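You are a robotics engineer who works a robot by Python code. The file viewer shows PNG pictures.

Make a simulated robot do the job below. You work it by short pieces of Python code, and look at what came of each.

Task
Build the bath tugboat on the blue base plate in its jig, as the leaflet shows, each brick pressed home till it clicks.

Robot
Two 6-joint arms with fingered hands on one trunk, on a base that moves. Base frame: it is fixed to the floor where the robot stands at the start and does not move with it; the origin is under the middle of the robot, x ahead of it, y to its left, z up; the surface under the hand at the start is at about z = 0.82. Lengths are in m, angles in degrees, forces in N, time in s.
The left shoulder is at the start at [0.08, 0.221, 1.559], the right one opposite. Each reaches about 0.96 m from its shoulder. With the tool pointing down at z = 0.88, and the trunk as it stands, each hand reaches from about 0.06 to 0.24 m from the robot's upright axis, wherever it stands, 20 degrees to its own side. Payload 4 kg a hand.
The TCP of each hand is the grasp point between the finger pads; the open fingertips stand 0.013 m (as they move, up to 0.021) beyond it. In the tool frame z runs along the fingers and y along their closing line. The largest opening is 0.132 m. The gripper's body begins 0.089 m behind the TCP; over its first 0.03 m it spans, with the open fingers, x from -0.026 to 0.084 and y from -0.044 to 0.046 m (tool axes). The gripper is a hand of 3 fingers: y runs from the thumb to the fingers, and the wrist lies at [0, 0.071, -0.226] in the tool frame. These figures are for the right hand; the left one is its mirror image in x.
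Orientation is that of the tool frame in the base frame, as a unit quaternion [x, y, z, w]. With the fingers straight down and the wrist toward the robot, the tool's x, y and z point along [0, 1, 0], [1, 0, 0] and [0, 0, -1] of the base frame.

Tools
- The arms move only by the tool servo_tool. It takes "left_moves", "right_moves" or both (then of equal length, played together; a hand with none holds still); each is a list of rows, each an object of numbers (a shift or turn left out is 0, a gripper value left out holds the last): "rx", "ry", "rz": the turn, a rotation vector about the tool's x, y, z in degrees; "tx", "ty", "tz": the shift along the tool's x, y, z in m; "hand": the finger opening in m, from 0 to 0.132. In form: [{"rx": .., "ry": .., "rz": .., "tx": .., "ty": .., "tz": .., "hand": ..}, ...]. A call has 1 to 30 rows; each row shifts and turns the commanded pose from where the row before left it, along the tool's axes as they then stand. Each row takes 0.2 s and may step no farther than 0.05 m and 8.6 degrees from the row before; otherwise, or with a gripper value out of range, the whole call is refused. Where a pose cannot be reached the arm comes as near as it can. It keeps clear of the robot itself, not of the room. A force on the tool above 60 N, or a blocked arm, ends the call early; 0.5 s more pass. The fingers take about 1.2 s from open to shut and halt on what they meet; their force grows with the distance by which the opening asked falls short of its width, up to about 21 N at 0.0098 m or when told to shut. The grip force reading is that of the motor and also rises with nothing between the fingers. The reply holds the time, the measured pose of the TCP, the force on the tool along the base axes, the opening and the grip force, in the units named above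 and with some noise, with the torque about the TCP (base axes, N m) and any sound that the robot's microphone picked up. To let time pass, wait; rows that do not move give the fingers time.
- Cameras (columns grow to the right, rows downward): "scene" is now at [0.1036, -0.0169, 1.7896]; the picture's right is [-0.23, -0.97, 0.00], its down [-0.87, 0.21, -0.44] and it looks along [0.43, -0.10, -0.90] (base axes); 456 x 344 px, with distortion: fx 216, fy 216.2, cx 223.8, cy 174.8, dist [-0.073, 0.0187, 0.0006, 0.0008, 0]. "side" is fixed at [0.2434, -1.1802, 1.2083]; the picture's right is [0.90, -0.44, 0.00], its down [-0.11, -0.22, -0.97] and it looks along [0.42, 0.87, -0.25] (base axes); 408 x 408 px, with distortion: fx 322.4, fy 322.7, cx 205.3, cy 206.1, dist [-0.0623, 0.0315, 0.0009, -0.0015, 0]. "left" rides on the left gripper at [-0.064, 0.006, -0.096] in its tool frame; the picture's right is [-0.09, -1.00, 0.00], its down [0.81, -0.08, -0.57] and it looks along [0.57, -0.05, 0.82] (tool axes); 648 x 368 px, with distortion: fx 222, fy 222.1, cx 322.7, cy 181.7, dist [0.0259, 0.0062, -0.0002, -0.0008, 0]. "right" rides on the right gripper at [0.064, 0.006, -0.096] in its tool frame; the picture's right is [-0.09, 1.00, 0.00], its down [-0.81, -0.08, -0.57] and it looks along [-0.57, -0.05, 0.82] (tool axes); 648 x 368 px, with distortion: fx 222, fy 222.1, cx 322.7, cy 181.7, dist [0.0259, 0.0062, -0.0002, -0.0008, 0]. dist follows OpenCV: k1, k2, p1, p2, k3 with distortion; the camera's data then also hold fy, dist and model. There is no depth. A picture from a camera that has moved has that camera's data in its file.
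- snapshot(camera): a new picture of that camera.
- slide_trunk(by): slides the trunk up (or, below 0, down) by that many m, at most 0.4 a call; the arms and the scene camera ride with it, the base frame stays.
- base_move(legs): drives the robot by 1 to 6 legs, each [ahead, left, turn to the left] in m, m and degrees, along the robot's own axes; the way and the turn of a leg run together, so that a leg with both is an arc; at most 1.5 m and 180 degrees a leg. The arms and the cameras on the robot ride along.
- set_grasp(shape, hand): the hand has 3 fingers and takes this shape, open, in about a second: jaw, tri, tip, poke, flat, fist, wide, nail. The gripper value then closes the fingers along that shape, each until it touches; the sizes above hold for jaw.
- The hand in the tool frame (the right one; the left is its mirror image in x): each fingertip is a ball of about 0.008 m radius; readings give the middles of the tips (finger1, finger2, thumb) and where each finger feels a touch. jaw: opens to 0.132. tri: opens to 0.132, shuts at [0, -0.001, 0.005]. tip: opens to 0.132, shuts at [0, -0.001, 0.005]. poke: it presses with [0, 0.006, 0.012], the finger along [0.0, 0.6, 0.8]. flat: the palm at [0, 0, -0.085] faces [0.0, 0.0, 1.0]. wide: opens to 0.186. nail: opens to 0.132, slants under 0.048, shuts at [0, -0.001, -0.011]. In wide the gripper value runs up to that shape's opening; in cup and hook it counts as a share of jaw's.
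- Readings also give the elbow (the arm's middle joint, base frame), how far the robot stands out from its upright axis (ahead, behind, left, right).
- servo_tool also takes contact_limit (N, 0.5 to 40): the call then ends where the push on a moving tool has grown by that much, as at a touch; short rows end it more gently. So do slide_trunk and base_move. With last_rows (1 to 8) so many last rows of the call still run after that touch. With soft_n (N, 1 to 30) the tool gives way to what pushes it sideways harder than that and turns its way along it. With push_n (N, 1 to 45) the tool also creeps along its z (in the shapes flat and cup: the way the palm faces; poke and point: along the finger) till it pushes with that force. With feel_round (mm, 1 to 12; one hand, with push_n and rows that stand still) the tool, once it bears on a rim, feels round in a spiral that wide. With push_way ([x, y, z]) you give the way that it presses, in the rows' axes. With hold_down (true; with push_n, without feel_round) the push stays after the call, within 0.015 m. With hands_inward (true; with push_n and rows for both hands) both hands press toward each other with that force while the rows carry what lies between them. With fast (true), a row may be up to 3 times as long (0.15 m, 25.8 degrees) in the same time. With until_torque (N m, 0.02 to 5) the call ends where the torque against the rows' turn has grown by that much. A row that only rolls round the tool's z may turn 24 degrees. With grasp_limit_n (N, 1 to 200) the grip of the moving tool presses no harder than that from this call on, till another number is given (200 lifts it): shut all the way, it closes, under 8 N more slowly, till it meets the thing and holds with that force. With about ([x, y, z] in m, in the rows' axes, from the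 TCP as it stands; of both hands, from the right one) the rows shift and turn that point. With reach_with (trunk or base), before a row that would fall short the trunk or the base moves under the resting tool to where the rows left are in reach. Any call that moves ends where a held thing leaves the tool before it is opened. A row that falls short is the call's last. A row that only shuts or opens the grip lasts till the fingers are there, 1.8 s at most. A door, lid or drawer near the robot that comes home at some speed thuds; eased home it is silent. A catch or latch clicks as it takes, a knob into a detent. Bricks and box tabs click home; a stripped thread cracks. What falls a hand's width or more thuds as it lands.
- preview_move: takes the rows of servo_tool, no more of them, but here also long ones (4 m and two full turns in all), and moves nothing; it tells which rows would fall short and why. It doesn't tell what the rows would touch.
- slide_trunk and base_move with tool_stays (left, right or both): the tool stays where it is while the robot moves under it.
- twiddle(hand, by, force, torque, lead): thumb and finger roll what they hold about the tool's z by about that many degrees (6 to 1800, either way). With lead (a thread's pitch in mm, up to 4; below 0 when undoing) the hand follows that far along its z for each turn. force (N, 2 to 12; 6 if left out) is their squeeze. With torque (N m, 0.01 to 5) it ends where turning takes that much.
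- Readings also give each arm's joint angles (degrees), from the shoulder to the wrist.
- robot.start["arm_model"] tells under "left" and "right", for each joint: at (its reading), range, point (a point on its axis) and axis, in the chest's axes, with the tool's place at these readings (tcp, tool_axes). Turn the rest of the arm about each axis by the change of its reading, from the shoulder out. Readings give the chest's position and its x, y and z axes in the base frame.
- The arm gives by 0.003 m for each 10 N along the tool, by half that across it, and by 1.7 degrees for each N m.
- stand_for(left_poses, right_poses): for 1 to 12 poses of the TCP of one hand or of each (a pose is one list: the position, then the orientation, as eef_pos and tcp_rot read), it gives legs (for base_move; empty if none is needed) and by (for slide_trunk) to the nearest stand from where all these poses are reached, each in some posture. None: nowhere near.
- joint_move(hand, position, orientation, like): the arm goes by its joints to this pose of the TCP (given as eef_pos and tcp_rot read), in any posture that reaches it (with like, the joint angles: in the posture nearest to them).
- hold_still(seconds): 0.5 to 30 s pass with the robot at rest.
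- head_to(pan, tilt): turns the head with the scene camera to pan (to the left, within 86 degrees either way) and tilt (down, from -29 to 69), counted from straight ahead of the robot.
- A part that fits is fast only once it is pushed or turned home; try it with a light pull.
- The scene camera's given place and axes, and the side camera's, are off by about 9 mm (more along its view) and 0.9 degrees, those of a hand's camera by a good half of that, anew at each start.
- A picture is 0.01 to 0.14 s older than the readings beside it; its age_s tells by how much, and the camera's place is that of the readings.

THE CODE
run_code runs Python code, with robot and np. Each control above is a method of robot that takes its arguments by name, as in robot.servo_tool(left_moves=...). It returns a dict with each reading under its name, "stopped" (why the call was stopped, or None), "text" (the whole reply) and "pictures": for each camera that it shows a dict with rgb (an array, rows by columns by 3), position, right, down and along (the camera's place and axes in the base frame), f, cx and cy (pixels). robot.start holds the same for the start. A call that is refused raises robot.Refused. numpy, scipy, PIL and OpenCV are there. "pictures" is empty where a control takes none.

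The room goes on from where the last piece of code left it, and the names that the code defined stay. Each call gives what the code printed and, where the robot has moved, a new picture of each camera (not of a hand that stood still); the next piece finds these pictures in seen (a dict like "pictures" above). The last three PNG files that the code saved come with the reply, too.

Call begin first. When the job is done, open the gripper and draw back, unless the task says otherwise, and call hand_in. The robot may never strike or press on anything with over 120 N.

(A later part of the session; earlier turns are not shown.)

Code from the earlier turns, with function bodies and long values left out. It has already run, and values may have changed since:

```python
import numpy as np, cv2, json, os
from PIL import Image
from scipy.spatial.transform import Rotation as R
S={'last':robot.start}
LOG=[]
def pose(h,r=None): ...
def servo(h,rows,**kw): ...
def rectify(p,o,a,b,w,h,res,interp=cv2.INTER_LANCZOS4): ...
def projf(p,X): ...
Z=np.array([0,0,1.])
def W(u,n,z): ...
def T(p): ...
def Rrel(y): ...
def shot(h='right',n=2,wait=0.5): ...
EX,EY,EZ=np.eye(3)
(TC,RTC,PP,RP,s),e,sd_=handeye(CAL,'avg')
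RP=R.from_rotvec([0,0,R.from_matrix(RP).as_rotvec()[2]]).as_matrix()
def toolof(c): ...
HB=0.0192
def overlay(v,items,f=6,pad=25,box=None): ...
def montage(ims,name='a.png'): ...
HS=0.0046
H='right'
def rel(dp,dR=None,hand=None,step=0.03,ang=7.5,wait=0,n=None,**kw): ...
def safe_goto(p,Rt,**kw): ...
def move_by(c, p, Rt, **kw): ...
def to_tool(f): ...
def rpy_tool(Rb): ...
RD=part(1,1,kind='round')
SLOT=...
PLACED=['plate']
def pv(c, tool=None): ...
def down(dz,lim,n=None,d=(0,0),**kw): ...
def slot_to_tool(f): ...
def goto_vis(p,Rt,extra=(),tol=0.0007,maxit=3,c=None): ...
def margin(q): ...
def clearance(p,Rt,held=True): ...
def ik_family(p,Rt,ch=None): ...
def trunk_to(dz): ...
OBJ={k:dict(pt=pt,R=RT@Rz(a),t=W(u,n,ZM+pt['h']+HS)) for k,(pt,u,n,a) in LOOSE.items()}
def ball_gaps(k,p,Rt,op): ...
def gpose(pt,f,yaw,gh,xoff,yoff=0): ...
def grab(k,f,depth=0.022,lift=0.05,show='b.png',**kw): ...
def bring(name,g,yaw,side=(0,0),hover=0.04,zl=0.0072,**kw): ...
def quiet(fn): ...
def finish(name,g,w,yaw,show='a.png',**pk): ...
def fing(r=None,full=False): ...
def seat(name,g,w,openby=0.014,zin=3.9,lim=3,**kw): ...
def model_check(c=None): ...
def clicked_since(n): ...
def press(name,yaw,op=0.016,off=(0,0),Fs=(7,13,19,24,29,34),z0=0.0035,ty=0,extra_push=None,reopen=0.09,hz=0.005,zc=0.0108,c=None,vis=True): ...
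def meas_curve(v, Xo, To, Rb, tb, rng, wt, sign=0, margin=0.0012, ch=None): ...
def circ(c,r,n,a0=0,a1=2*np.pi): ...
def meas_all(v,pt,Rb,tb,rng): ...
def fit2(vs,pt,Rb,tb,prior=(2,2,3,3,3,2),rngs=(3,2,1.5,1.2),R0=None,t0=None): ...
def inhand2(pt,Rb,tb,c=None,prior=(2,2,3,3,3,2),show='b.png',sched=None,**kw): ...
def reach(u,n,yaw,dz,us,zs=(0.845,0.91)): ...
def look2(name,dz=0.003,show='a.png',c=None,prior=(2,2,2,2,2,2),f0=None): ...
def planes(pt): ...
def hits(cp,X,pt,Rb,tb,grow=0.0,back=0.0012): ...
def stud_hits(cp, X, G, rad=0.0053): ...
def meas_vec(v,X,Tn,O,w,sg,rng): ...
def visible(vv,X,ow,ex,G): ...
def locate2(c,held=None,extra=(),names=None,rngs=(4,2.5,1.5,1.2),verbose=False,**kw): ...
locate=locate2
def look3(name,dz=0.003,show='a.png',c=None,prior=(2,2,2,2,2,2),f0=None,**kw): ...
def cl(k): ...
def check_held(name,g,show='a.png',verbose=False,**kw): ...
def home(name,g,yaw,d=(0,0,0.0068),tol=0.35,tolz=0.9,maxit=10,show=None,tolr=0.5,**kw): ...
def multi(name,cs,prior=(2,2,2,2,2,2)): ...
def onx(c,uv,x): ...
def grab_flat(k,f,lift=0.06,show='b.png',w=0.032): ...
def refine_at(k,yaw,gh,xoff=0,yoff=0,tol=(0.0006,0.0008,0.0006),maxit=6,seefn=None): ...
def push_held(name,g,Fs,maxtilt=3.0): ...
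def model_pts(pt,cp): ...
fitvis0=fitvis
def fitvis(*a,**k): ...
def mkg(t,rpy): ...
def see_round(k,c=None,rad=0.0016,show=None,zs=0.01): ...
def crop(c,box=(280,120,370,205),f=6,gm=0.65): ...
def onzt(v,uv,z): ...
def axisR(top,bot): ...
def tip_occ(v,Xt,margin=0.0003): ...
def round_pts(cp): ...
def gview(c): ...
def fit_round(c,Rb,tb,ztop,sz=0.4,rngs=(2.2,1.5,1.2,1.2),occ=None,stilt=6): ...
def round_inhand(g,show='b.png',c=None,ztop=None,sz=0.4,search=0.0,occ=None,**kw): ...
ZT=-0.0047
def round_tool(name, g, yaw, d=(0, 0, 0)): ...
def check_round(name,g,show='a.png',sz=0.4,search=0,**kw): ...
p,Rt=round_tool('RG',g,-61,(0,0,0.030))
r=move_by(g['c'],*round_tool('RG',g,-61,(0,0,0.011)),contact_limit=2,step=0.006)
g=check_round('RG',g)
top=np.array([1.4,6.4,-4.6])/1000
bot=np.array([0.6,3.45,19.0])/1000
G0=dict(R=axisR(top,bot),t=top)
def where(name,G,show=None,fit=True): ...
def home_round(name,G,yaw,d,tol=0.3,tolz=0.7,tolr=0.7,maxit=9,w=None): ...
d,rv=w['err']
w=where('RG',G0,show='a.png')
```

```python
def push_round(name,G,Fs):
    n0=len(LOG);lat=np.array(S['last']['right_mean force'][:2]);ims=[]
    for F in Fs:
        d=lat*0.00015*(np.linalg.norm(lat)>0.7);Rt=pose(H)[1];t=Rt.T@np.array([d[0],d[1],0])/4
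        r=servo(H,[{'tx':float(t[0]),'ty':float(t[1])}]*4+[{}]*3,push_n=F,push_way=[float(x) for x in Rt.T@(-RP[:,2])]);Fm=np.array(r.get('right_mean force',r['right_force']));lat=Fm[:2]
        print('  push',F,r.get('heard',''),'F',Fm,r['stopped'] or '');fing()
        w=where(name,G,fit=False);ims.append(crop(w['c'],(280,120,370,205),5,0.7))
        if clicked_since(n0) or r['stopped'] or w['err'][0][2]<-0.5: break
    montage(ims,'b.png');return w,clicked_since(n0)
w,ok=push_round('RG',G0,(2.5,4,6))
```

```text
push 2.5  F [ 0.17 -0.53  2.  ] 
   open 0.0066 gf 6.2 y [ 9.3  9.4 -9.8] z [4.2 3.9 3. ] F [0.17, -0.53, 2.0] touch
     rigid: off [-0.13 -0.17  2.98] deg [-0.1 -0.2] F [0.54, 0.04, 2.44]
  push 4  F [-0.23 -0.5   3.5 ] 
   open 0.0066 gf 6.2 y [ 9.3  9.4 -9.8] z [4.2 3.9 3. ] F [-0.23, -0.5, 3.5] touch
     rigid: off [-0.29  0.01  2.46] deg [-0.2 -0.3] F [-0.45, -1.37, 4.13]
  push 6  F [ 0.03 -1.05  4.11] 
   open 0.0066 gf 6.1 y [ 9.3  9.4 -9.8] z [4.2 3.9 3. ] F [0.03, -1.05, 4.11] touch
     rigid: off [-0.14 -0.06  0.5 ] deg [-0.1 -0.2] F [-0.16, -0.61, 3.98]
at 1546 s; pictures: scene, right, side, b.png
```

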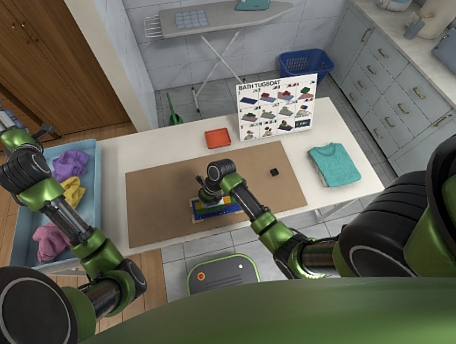

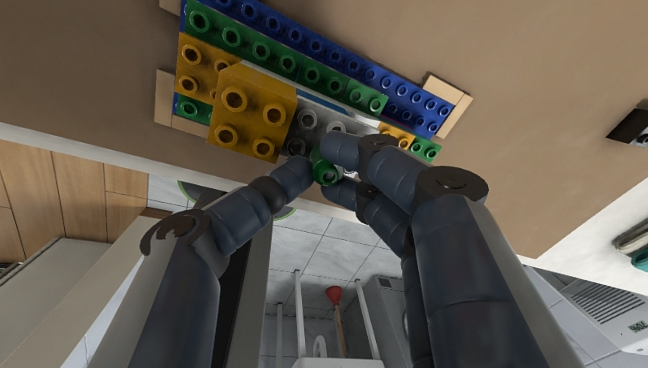

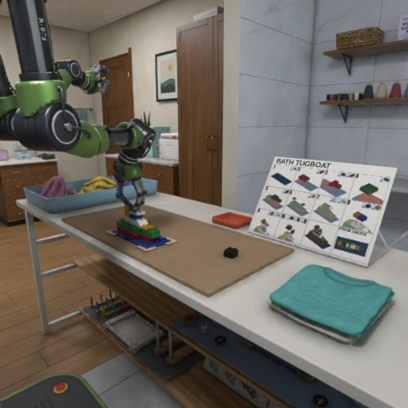

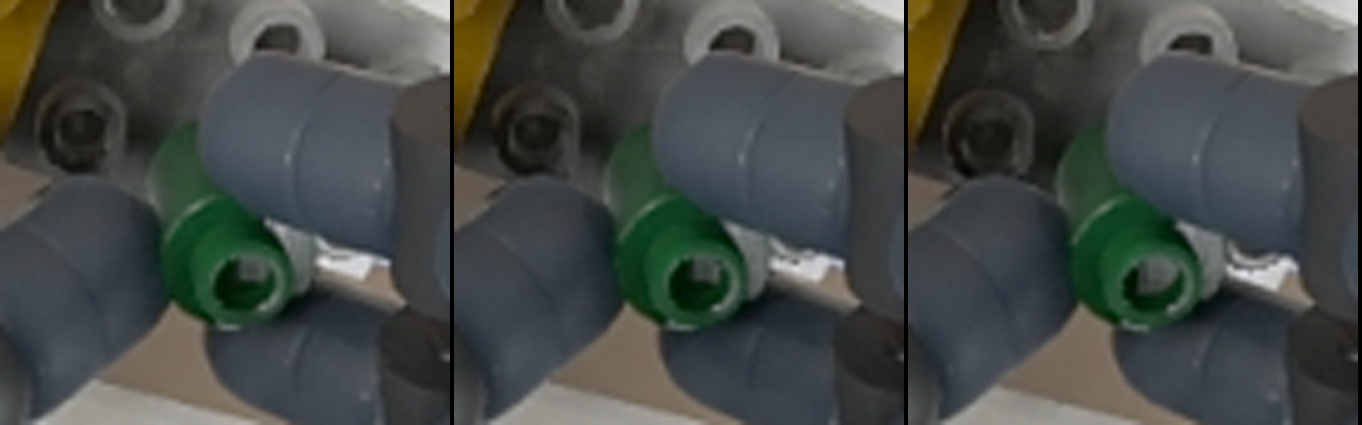

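```python
w,ok=push_round('RG',G0,(6,8));print(ok,[(r['time'],r['heard']) for r in LOG[-12:] if 'heard' in r])
```

```text
push 6  F [-0.04 -0.48  5.74] 
   open 0.0066 gf 6.5 y [ 11.3   9.4 -10. ] z [4.8 3.9 2.5] F [-0.04, -0.48, 5.74] touch
     rigid: off [-0.25 -0.13  0.04] deg [-0.1 -0.1] F [-0.58, -0.32, 5.61]
  push 8  F [-1.02 -0.9   7.35] 
   open 0.0067 gf 6.4 y [11.3  9.6 -8.6] z [4.8 5.3 2.6] F [-1.02, -0.9, 7.35] touch
     rigid: off [-0.64 -0.35 -0.2 ] deg [-0.1 -0.1] F [-0.87, -0.69, 6.2]
False []
at 1550 s; pictures: scene, side, b.png
```

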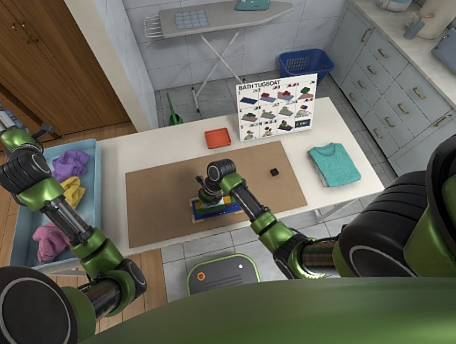

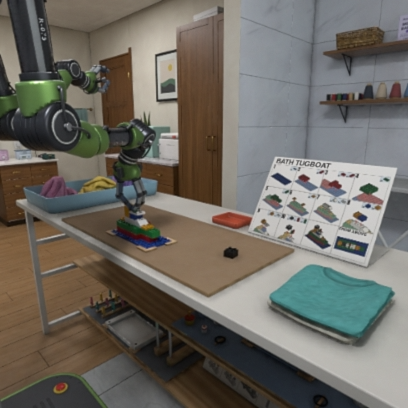

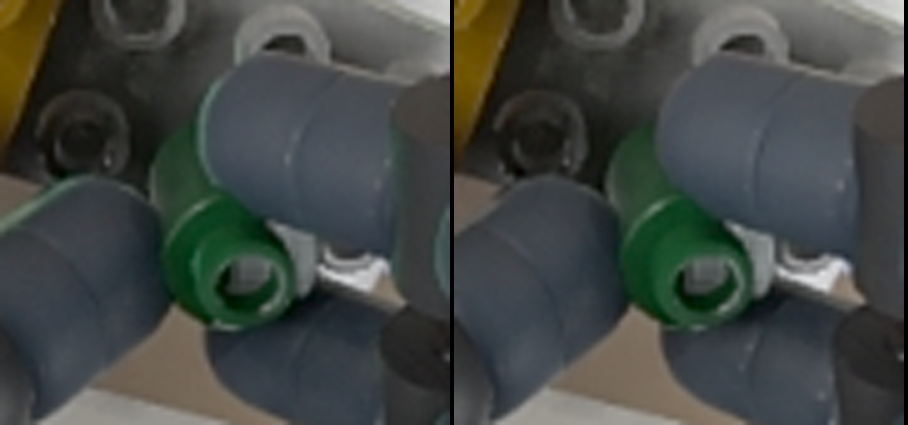

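```python
down(-0.0017,10,n=3);fing()
servo(H,[{'hand':0.014},{},{}],grasp_limit_n=200);fing(full=True)
c1=shot(n=3)
p,Rt=pose(H);rel(Rt.T@Z*0.027,step=0.006);servo(H,[{'hand':0.05},{}])
def look_round(name,c=None,show='a.png',dz=0.0,cs=()):
    s=SLOT[name];c=c or shot(n=3);oth=[n for n in PLACED if n!=name]
    if locate(c,extra=[(RD,s['R'],s['t']+[0,0,dz])],names=oth) is None: raise Exception('no location')
    global model_pts
    keep=model_pts;model_pts=lambda pt,cp:round_pts(cp)
    vs=[dict(pv(k),rgb=np.clip((k['rgb']/255.)**0.6*330,0,400).astype(np.float32)) for k in (c,)+tuple(cs)]
    try: f=fitvis0(vs,RD,s['R'],s['t']+[0,0,dz],(3,3,0.01,1.5,1.5,2),oth,rngs=(2,1.5,1.2,1.2))
    finally: model_pts=keep
    d=(f['t']-f['R'][:,2]*(HS+HB)-(s['t']-EZ*(HS+HB)))*1000;f['c']=c;f['err']=(d,np.degrees([-f['R'][1,2],f['R'][0,2],0]))
    print('  ',name,'foot mm',d.round(2),'top',((f['t']-s['t'])*1000).round(2),'tilt',f['err'][1][:2].round(1),'ne',f['ne'],'inl',round(f['inl'],2),'sd',f['sd'].round(2))
    if show:
        v=dict(pv(c),rgb=np.clip((c['rgb']/255.)**0.75*255,0,255).astype(np.uint8));u=projf(v,s['t']-EZ*0.012)[0].astype(int);box=(max(u[0]-45,0),max(u[1]-45,0),u[0]+45,u[1]+45)
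        montage([crop(c,box,9,0.75),overlay(v,[(RD,s['R'],s['t'])],9,box=box)],show)
    return f
f=look_round('RG');cA=f['c'];print([(r['time'],r['heard']) for r in LOG[-80:] if 'heard' in r])
```

```text
down -0.0017 F [0.5, -0.9, 4.1] z 0.9398 free
   open 0.0067 gf 6.8 y [11.3  9.6 -9.1] z [4.8 5.3 2.9] F [0.5, -0.9, 4.1] touch
   SOUND 1553.8 heard click
   open 0.0139 gf 0.1 y [ 15.7  13.6 -11.8] z [4.2 5.2 3.1] F [0.33, -0.17, 0.99] touch [[0.0068, 0.0111, 0.0041], None, [0.0064, -0.019, 0.0045]]
   SOUND 1555.8 heard pop
   RG foot mm [ 0.36 -0.45 -0.67] top [-0.09 -0.42 -0.67] tilt [-0.1 -1.1] ne 77 inl 0.86 sd [0.43 0.36 0.01 0.25 0.32 0.78]
[(1553.8, 'click'), (1555.8, 'pop')]
at 1557 s; pictures: scene, right, side, a.png
```

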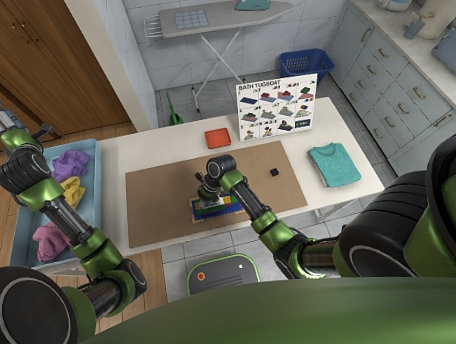

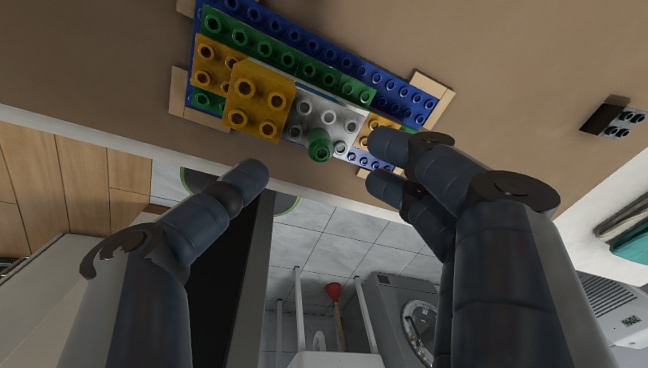

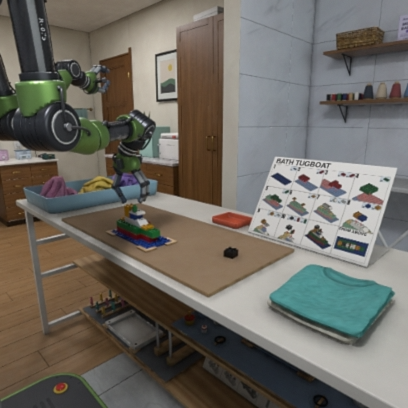

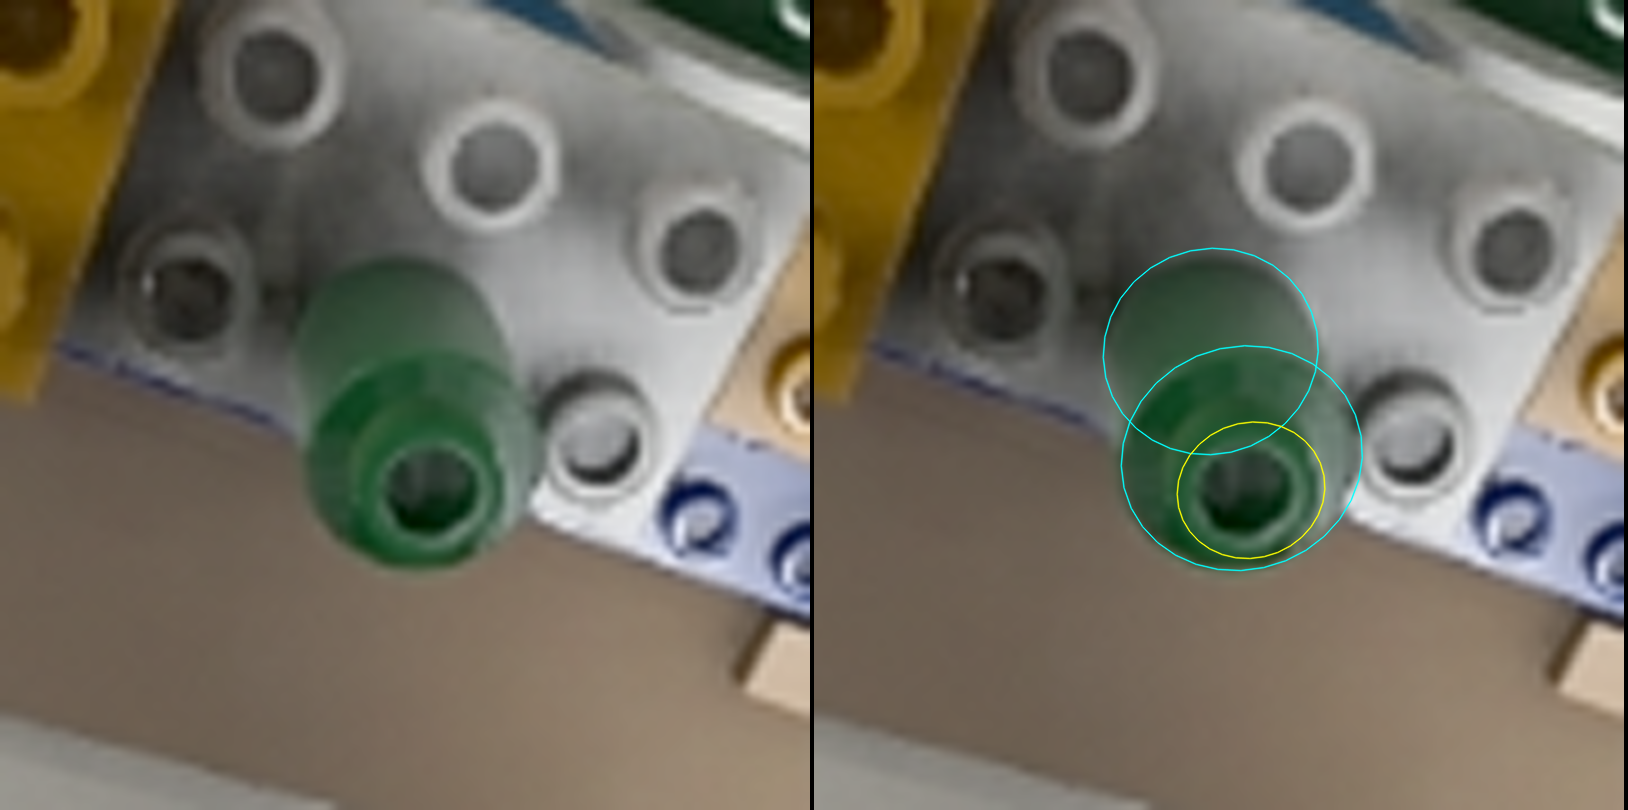

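```python
for r in LOG[-8:]: print(r['time'],T(r['right_eef_pos']),r['right_force'],r.get('right_touch'),r.get('heard'))
PLACED.append('RG')
safe_goto(W(0.30,0.44,0.985),Rrel(-100),hand=0.09)
cB=shot(n=3);locate(cB,verbose=True);locate(cA,verbose=True)
for n in ('Y2','WP','BL','Y1','W4','WS'): multi(n,[cA,cB])
f=look_round('RG',c=cB,cs=(cA,),show=None)
v=pv(cB);im=rectify(v,np.array([0.05,0.0157,0.125]),-EX,-EZ,0.15,0.10,0.00012);Image.fromarray(im).save('a.png')
```

```text
1549.8 [0.3041 0.4039 0.9398] [-1.4, -0.8, 6.1] [[0.0076, 0.0091, 0.0047], [-0.0064, 0.0069, 0.0066], [0.0017, -0.0051, 0.0077]] None
1550.3 [0.3039 0.4038 0.9397] [-1.7, -0.1, 7.2] [[0.0079, 0.0091, 0.0052], [-0.0073, 0.007, 0.0075], [0.0022, -0.006, 0.0087]] None
1551.1 [0.3039 0.4038 0.9398] [0.5, -0.9, 4.1] [[0.0085, 0.0093, 0.0048], [-0.0066, 0.0075, 0.0062], [0.0026, -0.0052, 0.0081]] None
1553.8 [0.3044 0.4034 0.9397] [-0.4, -1.0, 0.5] [[0.0068, 0.0111, 0.0041], None, [0.0064, -0.019, 0.0045]] click
1554.3 [0.3041 0.4018 0.9387] [1.1, -1.0, 0.7] [[0.0072, 0.0114, 0.0046], None, [0.0053, -0.0194, 0.0037]] None
1555.8 [0.3049 0.404  0.9656] [-0.4, 0.0, 0.6] None pop
1556.8 [0.3049 0.4042 0.9658] [-0.4, 0.2, 0.6] None None
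1557.3 [0.3049 0.4041 0.9658] [0.8, 0.4, -0.1] None None
  locate2 n 2602 of 2792 med 0.22 inl 0.86 shift mm [ 0.76 -1.92  0.17] rot [ 0.04  0.05 -0.07]
  locate2 n 1587 of 1684 med 0.23 inl 0.89 shift mm [ 1.49 -1.63 -0.03] rot [-0.05  0.01 -0.11]
   Y2 mm [0.01 0.1  0.26] top [0.03 0.15 0.26] deg [-0.12  0.06 -0.26] ne 369 inl 0.93 sd [0.28 0.3  0.17 0.04 0.06 0.14]
   WP mm [-0.01 -0.06 -0.05] top [ 0.04 -0.04 -0.05] deg [-0.11  0.27 -0.02] ne 394 inl 0.96 sd [0.32 0.31 0.13 0.04 0.05 0.13]
   BL mm [-0.21  0.03  0.95] top [-0.26  0.2   0.95] deg [-0.4  -0.12  0.15] ne 79 inl 1.0 sd [0.7  1.22 0.47 0.33 0.3  0.53]
   Y1 mm [0.09 0.08 1.21] top [0.01 0.16 1.21] deg [-0.2  -0.2  -0.07] ne 69 inl 0.99 sd [1.39 1.31 0.45 0.51 0.58 0.67]
   W4 mm [-0.2   0.15  0.38] top [-0.3  -0.11  0.38] deg [ 0.63 -0.25  0.11] ne 149 inl 0.99 sd [0.6  0.97 0.24 0.41 0.26 0.48]
   WS mm [-0.1   0.29  0.91] top [-0.92  0.22  0.89] deg [ 0.16 -1.99  0.08] ne 138 inl 0.95 sd [0.67 1.06 0.4  0.34 0.27 0.49]
   RG foot mm [ 0.1  -0.21  0.41] top [-0.37  0.06  0.41] tilt [-0.6 -1.1] ne 135 inl 0.87 sd [0.33 0.29 0.01 0.09 0.13 0.24]
at 1560 s; pictures: scene, right, side, a.png
```

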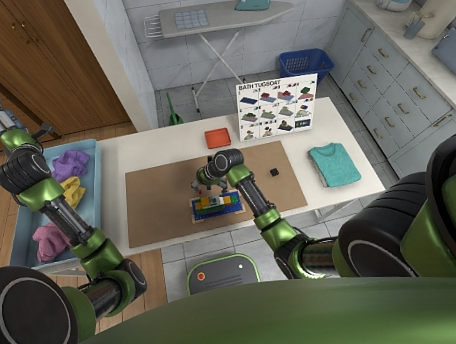

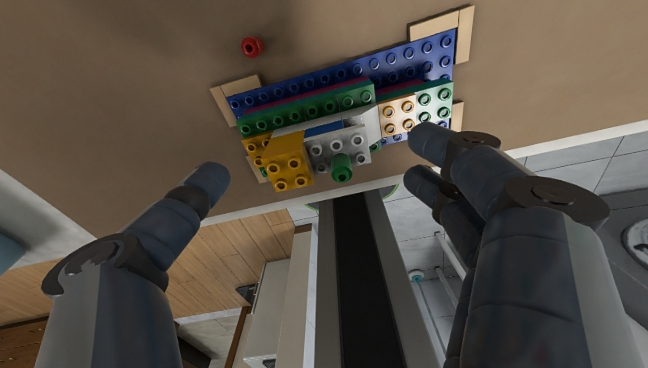

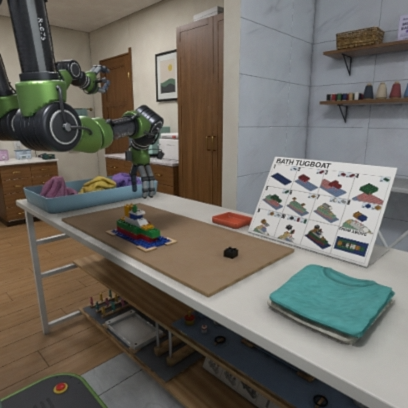

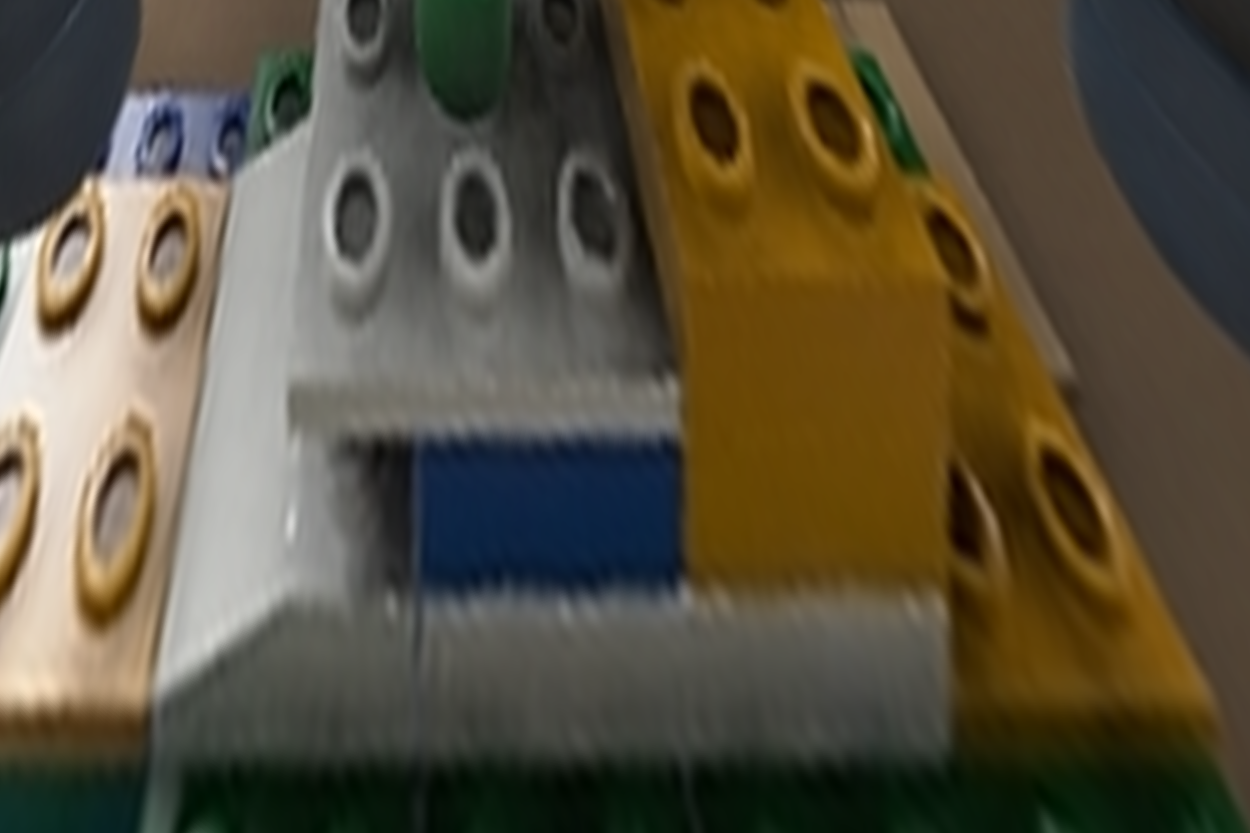

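```python
def thumb_press(name,yaw,op=0.03,Fs=(4,7,10,13),off=(0,0),hover=0.004,z0=0.0,lift=0.025,stop_at_click=True):
    s=SLOT[name];n0=len(LOG);servo(H,[{'hand':op},{}])
    th=np.array([0,-(S['last']['right_opening']/2+0.009),0.004]);th[1]=(th[1]*2+S['last']['right_fingertips'][2][1])/3
    Rt=Rrel(yaw);tgt=PP+RP@(s['t']+[off[0],off[1],0.008+z0])
    if np.linalg.norm(pose(H)[0]-(tgt-Rt@th))>0.02: safe_goto(tgt+Z*0.018-Rt@th,Rt,step=0.012,ang=5)
    c=goto_vis(tgt+Z*hover-Rt@th,Rt,tol=0.0006,maxit=4);ims=[crop(c,(235,115,365,225),4,0.75)];lat=np.zeros(2)
    r=down(hover+0.002,1.5)
    for F in Fs:
        d=lat*0.0002;Rt=pose(H)[1];t=Rt.T@np.array([d[0],d[1],0])/4
        r=servo(H,[{'tx':float(t[0]),'ty':float(t[1])}]*4+[{}]*3,push_n=F);Fm=np.array(r.get('right_mean force',r['right_force']));lat=Fm[:2] if np.linalg.norm(Fm[:2])>0.6 else np.zeros(2)
        c=shot(n=1);locate(c);p,Rv=toolof(c);tip=np.array(r['right_fingertips'][2]);e=(RP.T@(p+Rv@tip-PP)-s['t']-[0,0,0.008])*1000;ims.append(crop(c,(235,115,365,225),4,0.75))
        print('  push',F,r.get('heard',''),'F',Fm,'thumb off stud',e.round(1),r.get('right_touch'),r['stopped'] or '')
        if (stop_at_click and clicked_since(n0)) or r['stopped']: break
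    Fz=max(Fm[2],3);servo(H,[{'tz':-float(Fz*0.0003/3)}]*3+[{'tz':-0.001}]*3+[{'tz':-0.003},{'tz':-0.005}]+[{'tz':-(lift-0.011)/2}]*2)
    montage(ims[:4],'b.png');print('  sounds',[(r['time'],r['heard']) for r in LOG[n0:] if 'heard' in r])
thumb_press('RG',-90,z0=0.0004)
f=look_round('RG',cs=())
```

```text
at [ 0.21 -0.08 -0.23] True
  down 0.006 F [-0.2, -1.0, 0.8] z 0.9604 stop
   SOUND 1567.9 heard click
  push 4 click F [-0.03  0.11  3.58] thumb off stud [-0.8  0.3  3. ] [None, None, [-0.0022, -0.0261, 0.0154]] 
  sounds [(1567.9, 'click')]
   RG foot mm [0.06 0.05 1.34] top [-0.    1.14  1.31] tilt [-2.6 -0.1] ne 73 inl 0.9 sd [0.5  0.49 0.01 0.26 0.43 0.88]
at 1571 s; pictures: scene, right, side, b.png, a.png
```

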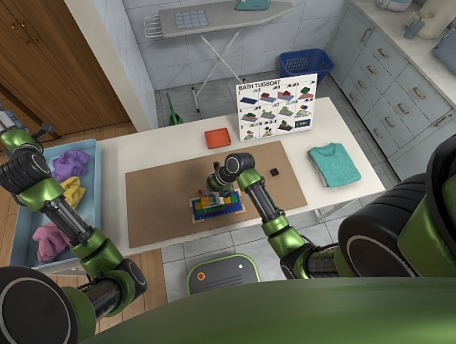

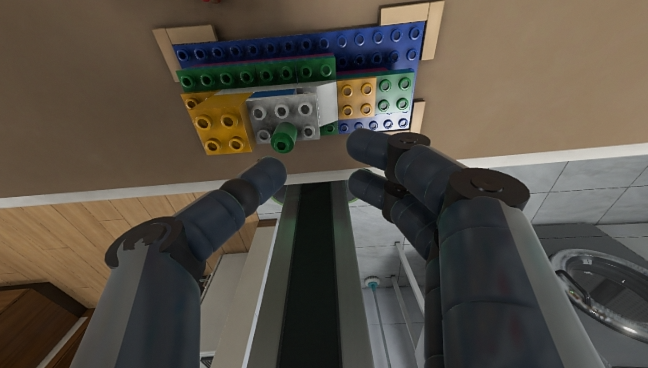

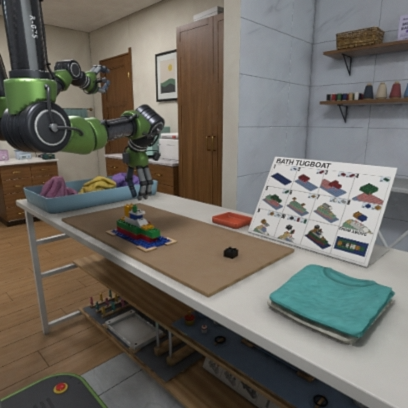

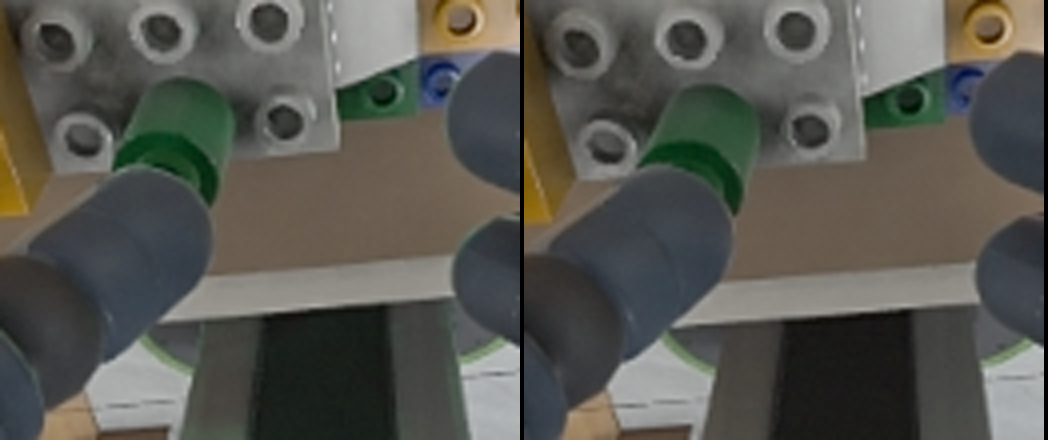

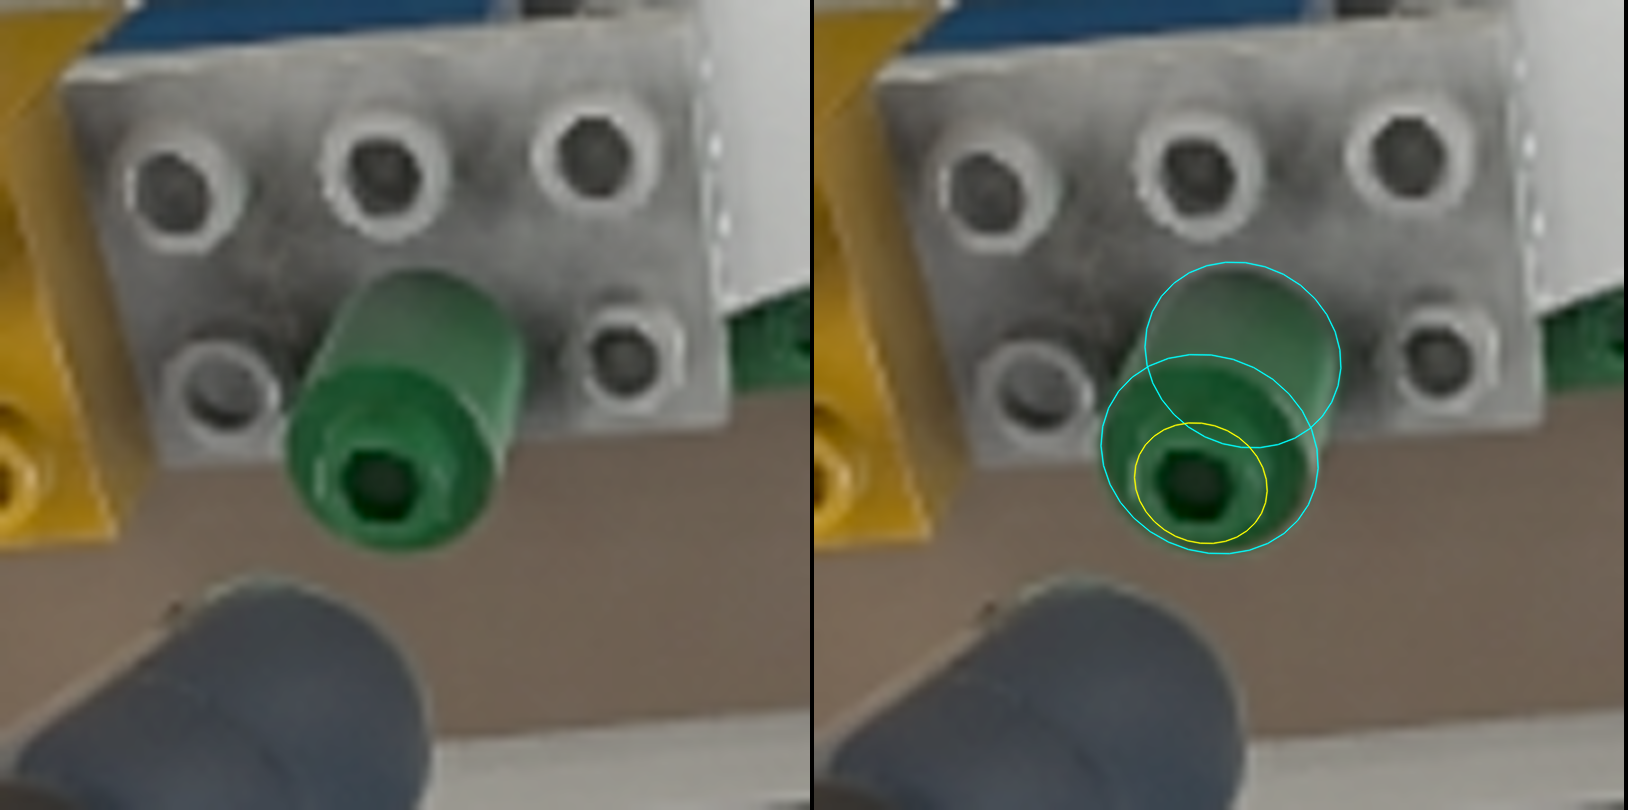

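```python
for r in LOG:
    if (1487<r['time']<1496 or 1511<r['time']<1554) and r.get('right_touch'):
        key=str(r['right_fingertips'])
        if key!=globals().get('_k'): print(r['time'],r['right_grip_force'],(np.array(r['right_fingertips'])*1000).round(1).tolist(),[None if t is None else (np.array(t)*1000).round(1).tolist() for t in r['right_touch']])
        _k=key
montage([crop(c1,(270,110,390,215),8,0.7)],'a.png')
```

```text
1487.8 3.3 [[11.9, 9.7, 4.0], [-12.0, 11.1, 4.0], [0.0, -11.1, 2.7]] [[6.2, 7.6, 3.8], [-7.3, 8.5, 3.5], [-0.1, -4.3, 3.3]]
1488.3 2.3 [[11.2, 12.0, 5.0], [-12.3, 11.7, 4.2], [0.0, -13.0, 3.0]] [[6.2, 7.2, 4.8], [-6.0, 7.9, 4.4], None]
1489.6 2.7 [[11.4, 9.5, 5.6], [-11.7, 11.3, 5.6], [-0.1, -11.7, 2.8]] [[7.7, 6.2, 5.1], [-7.2, 8.6, 4.3], [-1.0, -4.2, 3.7]]
1490.1 2.8 [[11.4, 9.5, 5.6], [-11.7, 12.3, 5.3], [-0.1, -11.7, 2.8]] [[7.3, 6.6, 5.5], [-6.9, 7.9, 5.8], [0.0, -4.4, 4.3]]
1490.8 5.9 [[11.4, 9.5, 5.6], [-11.8, 11.5, 5.1], [-0.2, -10.4, 1.8]] [[7.6, 7.3, 4.6], [-7.4, 8.4, 3.8], [-0.8, -3.7, 3.4]]
1492.6 17.2 [[11.8, 7.1, 4.2], [-11.8, 11.5, 5.1], [-0.9, -8.4, 2.3]] [[6.3, 5.8, 7.7], [-7.0, 9.2, 3.6], [-1.6, -2.7, 3.3]]
1493.1 19.7 [[11.8, 7.1, 4.2], [-11.8, 11.5, 5.1], [-0.4, -8.5, 2.4]] [[7.3, 5.8, 7.9], [-8.2, 9.0, 4.6], [-0.4, -1.9, 2.9]]
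1494.3 20.7 [[11.9, 4.4, 3.0], [-11.9, 11.7, 5.0], [-0.4, -8.5, 2.4]] [[6.6, 6.1, 6.2], [-7.9, 10.3, 3.8], [-1.3, -2.6, 2.4]]
1511.3 2.2 [[11.3, 10.7, 4.8], [-11.5, 8.9, 4.4], [0.2, -10.4, 2.8]] [[7.7, 9.1, 5.6], [-7.4, 7.5, 3.9], [0.7, -2.7, 4.6]]
1511.8 2.2 [[11.3, 10.7, 4.8], [-12.2, 8.9, 4.5], [0.1, -12.0, 4.8]] [[7.2, 9.0, 4.3], [-6.2, 7.9, 4.3], None]
1513.0 5.7 [[11.9, 9.3, 4.2], [-11.3, 9.4, 3.9], [-0.4, -9.8, 3.0]] [[8.6, 8.0, 6.1], [-7.0, 6.5, 4.2], [1.0, -2.6, 4.3]]
1547.4 6.5 [[11.7, 11.3, 4.8], [-11.3, 9.4, 3.9], [-0.3, -10.0, 2.5]] [[8.3, 8.8, 5.3], [-7.0, 7.3, 6.5], [1.8, -5.3, 5.9]]
1547.9 6.5 [[11.7, 11.3, 4.8], [-11.3, 9.4, 3.9], [-0.4, -9.0, 1.3]] [[8.2, 9.8, 4.0], [-6.8, 6.6, 6.3], [1.9, -4.8, 6.5]]
1549.8 6.4 [[11.7, 11.3, 4.8], [-11.9, 9.6, 5.3], [0.3, -8.6, 2.6]] [[7.6, 9.1, 4.7], [-6.4, 6.9, 6.6], [1.7, -5.1, 7.7]]
1550.3 6.9 [[11.7, 11.3, 4.8], [-11.9, 9.6, 5.3], [0.3, -9.1, 2.2]] [[7.9, 9.1, 5.2], [-7.3, 7.0, 7.5], [2.2, -6.0, 8.7]]
1551.1 6.8 [[11.7, 11.3, 4.8], [-11.9, 9.6, 5.3], [-0.4, -9.1, 2.9]] [[8.5, 9.3, 4.8], [-6.6, 7.5, 6.2], [2.6, -5.2, 8.1]]
1553.8 0.1 [[12.4, 15.7, 4.2], [-12.2, 13.6, 5.2], [-0.7, -11.8, 3.1]] [[6.8, 11.1, 4.1], None, [6.4, -19.0, 4.5]]
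at 1571 s; pictures: a.png
```

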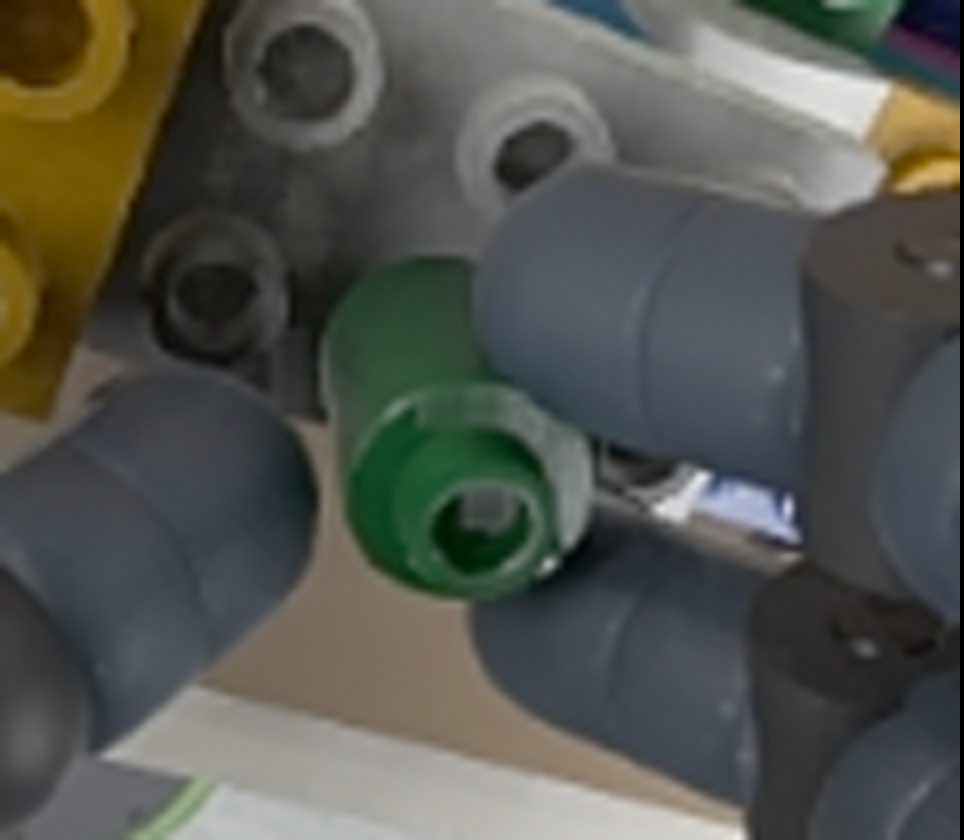

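```python
safe_goto(W(0.27,0.51,0.985),Rrel(-80),hand=0.03)
safe_goto(W(0.2535,0.5035,0.905),Rrel(-80),step=0.015)
f=see_round('rr',rad=0.0015)
p,Rt=gpose(RD,f,-80,0.015,-0.006,0.0003);move_by(f['c'],p+Z*0.024,Rt,hand=0.024,wait=1,contact_limit=3)
f=refine_at('rr',-80,0.015,-0.006,0.0003,tol=(0.0005,0.0006,0.0007),seefn=lambda:see_round('rr',rad=0.001,show='a.png'))
Rb,tb=to_tool(f);print(tb*1000);fing(full=True)
```

```text
see [0.2549 0.4971 0.8561] ne 70 inl 0.96 re 0.24
  see [0.2548 0.4975 0.8561] ne 68 inl 0.87 re 0.33
  err mm [-0.64 -0.89 23.78] deg [ 0.06 -0.17  0.21] F [-0.16, 0.42, -0.1]
  see [0.255  0.4974 0.8561] ne 65 inl 0.88 re 0.27
  err mm [ 0.26 -0.1   1.82] deg [ 0.08 -0.18  0.27] F [-0.75, 0.31, 0.36]
  see [0.2542 0.4961 0.8561] ne 65 inl 0.89 re 0.25
  err mm [-0.12  0.52  0.99] deg [ 0.02 -0.16  0.24] F [-0.08, 0.38, -0.04]
  see [0.2554 0.4981 0.8561] ne 56 inl 0.95 re 0.29
  err mm [-0.04  0.16 -1.13] deg [ 0.05 -0.18  0.2 ] F [0.25, 0.12, 0.01]
  see [0.2554 0.4982 0.8561] ne 64 inl 0.78 re 0.32
  err mm [-0.02  0.19 -1.08] deg [ 0.05 -0.18  0.2 ] F [0.17, 0.07, 0.14]
  see [0.2544 0.4972 0.8561] ne 64 inl 0.86 re 0.26
  err mm [-0.23  0.17  0.72] deg [ 0.03 -0.18  0.22] F [-0.04, -0.12, 0.34]
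  see [0.2544 0.4972 0.8561] ne 65 inl 0.91 re 0.29
  err mm [-0.19  0.13  0.72] deg [ 0.03 -0.18  0.22] F [0.01, -0.01, 0.16]
[-6.1788  0.411  -3.3973]
   open 0.0238 gf 0.1 y [ 19.2  20.  -21.3] z [6.7 5.5 4.6] F [0.01, -0.01, 0.16]
at 1584 s; pictures: scene, right, side, a.png
```

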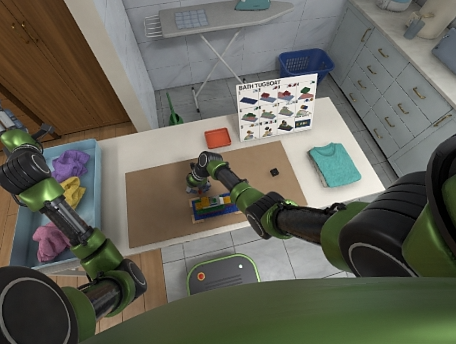

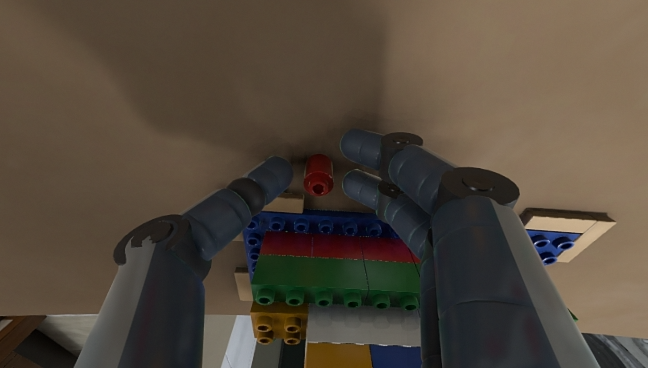

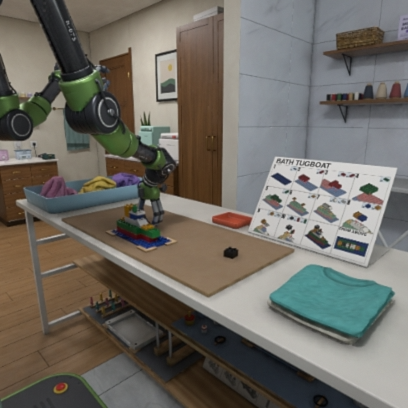

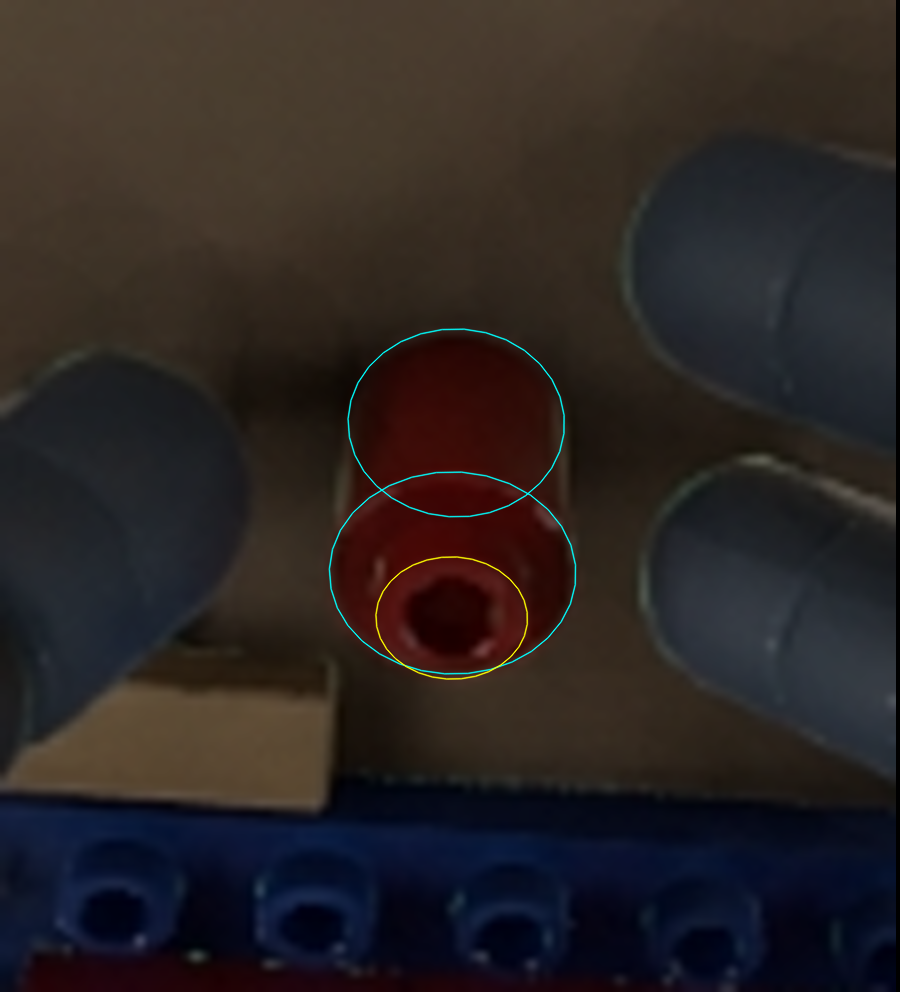

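```python
rel([0,0,0.0011],n=2);f=see_round('rr',rad=0.001);Rb,tb=to_tool(f);print(tb*1000);ZT=tb[2];g=dict(R=Rb,t=tb);ims=[]
servo(H,[{'hand':0.020},{'hand':0.016},{}],grasp_limit_n=8);fing(full=True)
for op in (0.0125,0.009,0.0055):
    servo(H,[{'hand':op},{},{}]);fing(full=True);g=round_inhand(g,show=None,ztop=ZT,search=0.0012);ims.append(crop(g['c'],(275,125,365,215),6))
    if abs(g['t'][0]+0.006)>0.003: break
montage(ims,'a.png');g=round_inhand(g,c=g['c'],ztop=ZT)
```

```text
see [0.2549 0.4974 0.8561] ne 65 inl 0.91 re 0.26
[-6.7269  1.1208 -4.9096]
   open 0.0144 gf 0.1 y [ 15.6  16.9 -16.9] z [6.  6.5 4. ] F [0.0, 0.0, 0.04] 
   open 0.0126 gf 2.6 y [ 11.7  13.7 -14.2] z [4.1 4.8 3.4] F [0.09, -0.16, -0.07] touch [None, [-0.0105, 0.0078, 0.0044], [-0.0038, -0.007, 0.0032]]
  inhand top [-6.03 -0.29 -5.12] bottom [-7.03  0.07 18.65] tilt [-0.88 -2.41] ne 69 79 inl 0.87 sd [0.37 0.48 0.29 0.11 0.35]
   open 0.0112 gf 5.1 y [  9.   13.7 -12.3] z [4.  4.8 2.8] F [0.24, -0.09, 0.14] touch [None, [-0.0108, 0.0079, 0.0042], [-0.0041, -0.0062, 0.0045]]
  inhand top [-6.25  0.44 -5.15] bottom [-7.17  0.57 18.63] tilt [-0.31 -2.22] ne 48 60 inl 0.81 sd [0.54 0.52 0.3  0.13 0.36]
   open 0.0095 gf 7.8 y [  7.5  14.  -12. ] z [3.3 5.9 3.1] F [-0.12, -0.19, 0.15] touch [None, [-0.0097, 0.0078, 0.0046], [-0.0034, -0.0063, 0.0035]]
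  inhand top [-6.92  1.17 -4.96] bottom [-6.75  1.03 18.84] tilt [0.33 0.39] ne 38 47 inl 0.79 sd [0.73 0.69 0.3  0.15 0.37]
  inhand top [-6.8   0.51 -4.82] bottom [-6.5   1.5  18.96] tilt [-2.4  0.7] ne 40 46 inl 0.72 sd [0.66 0.77 0.31 0.13 0.38]
at 1592 s; pictures: scene, right, side, a.png, b.png
```

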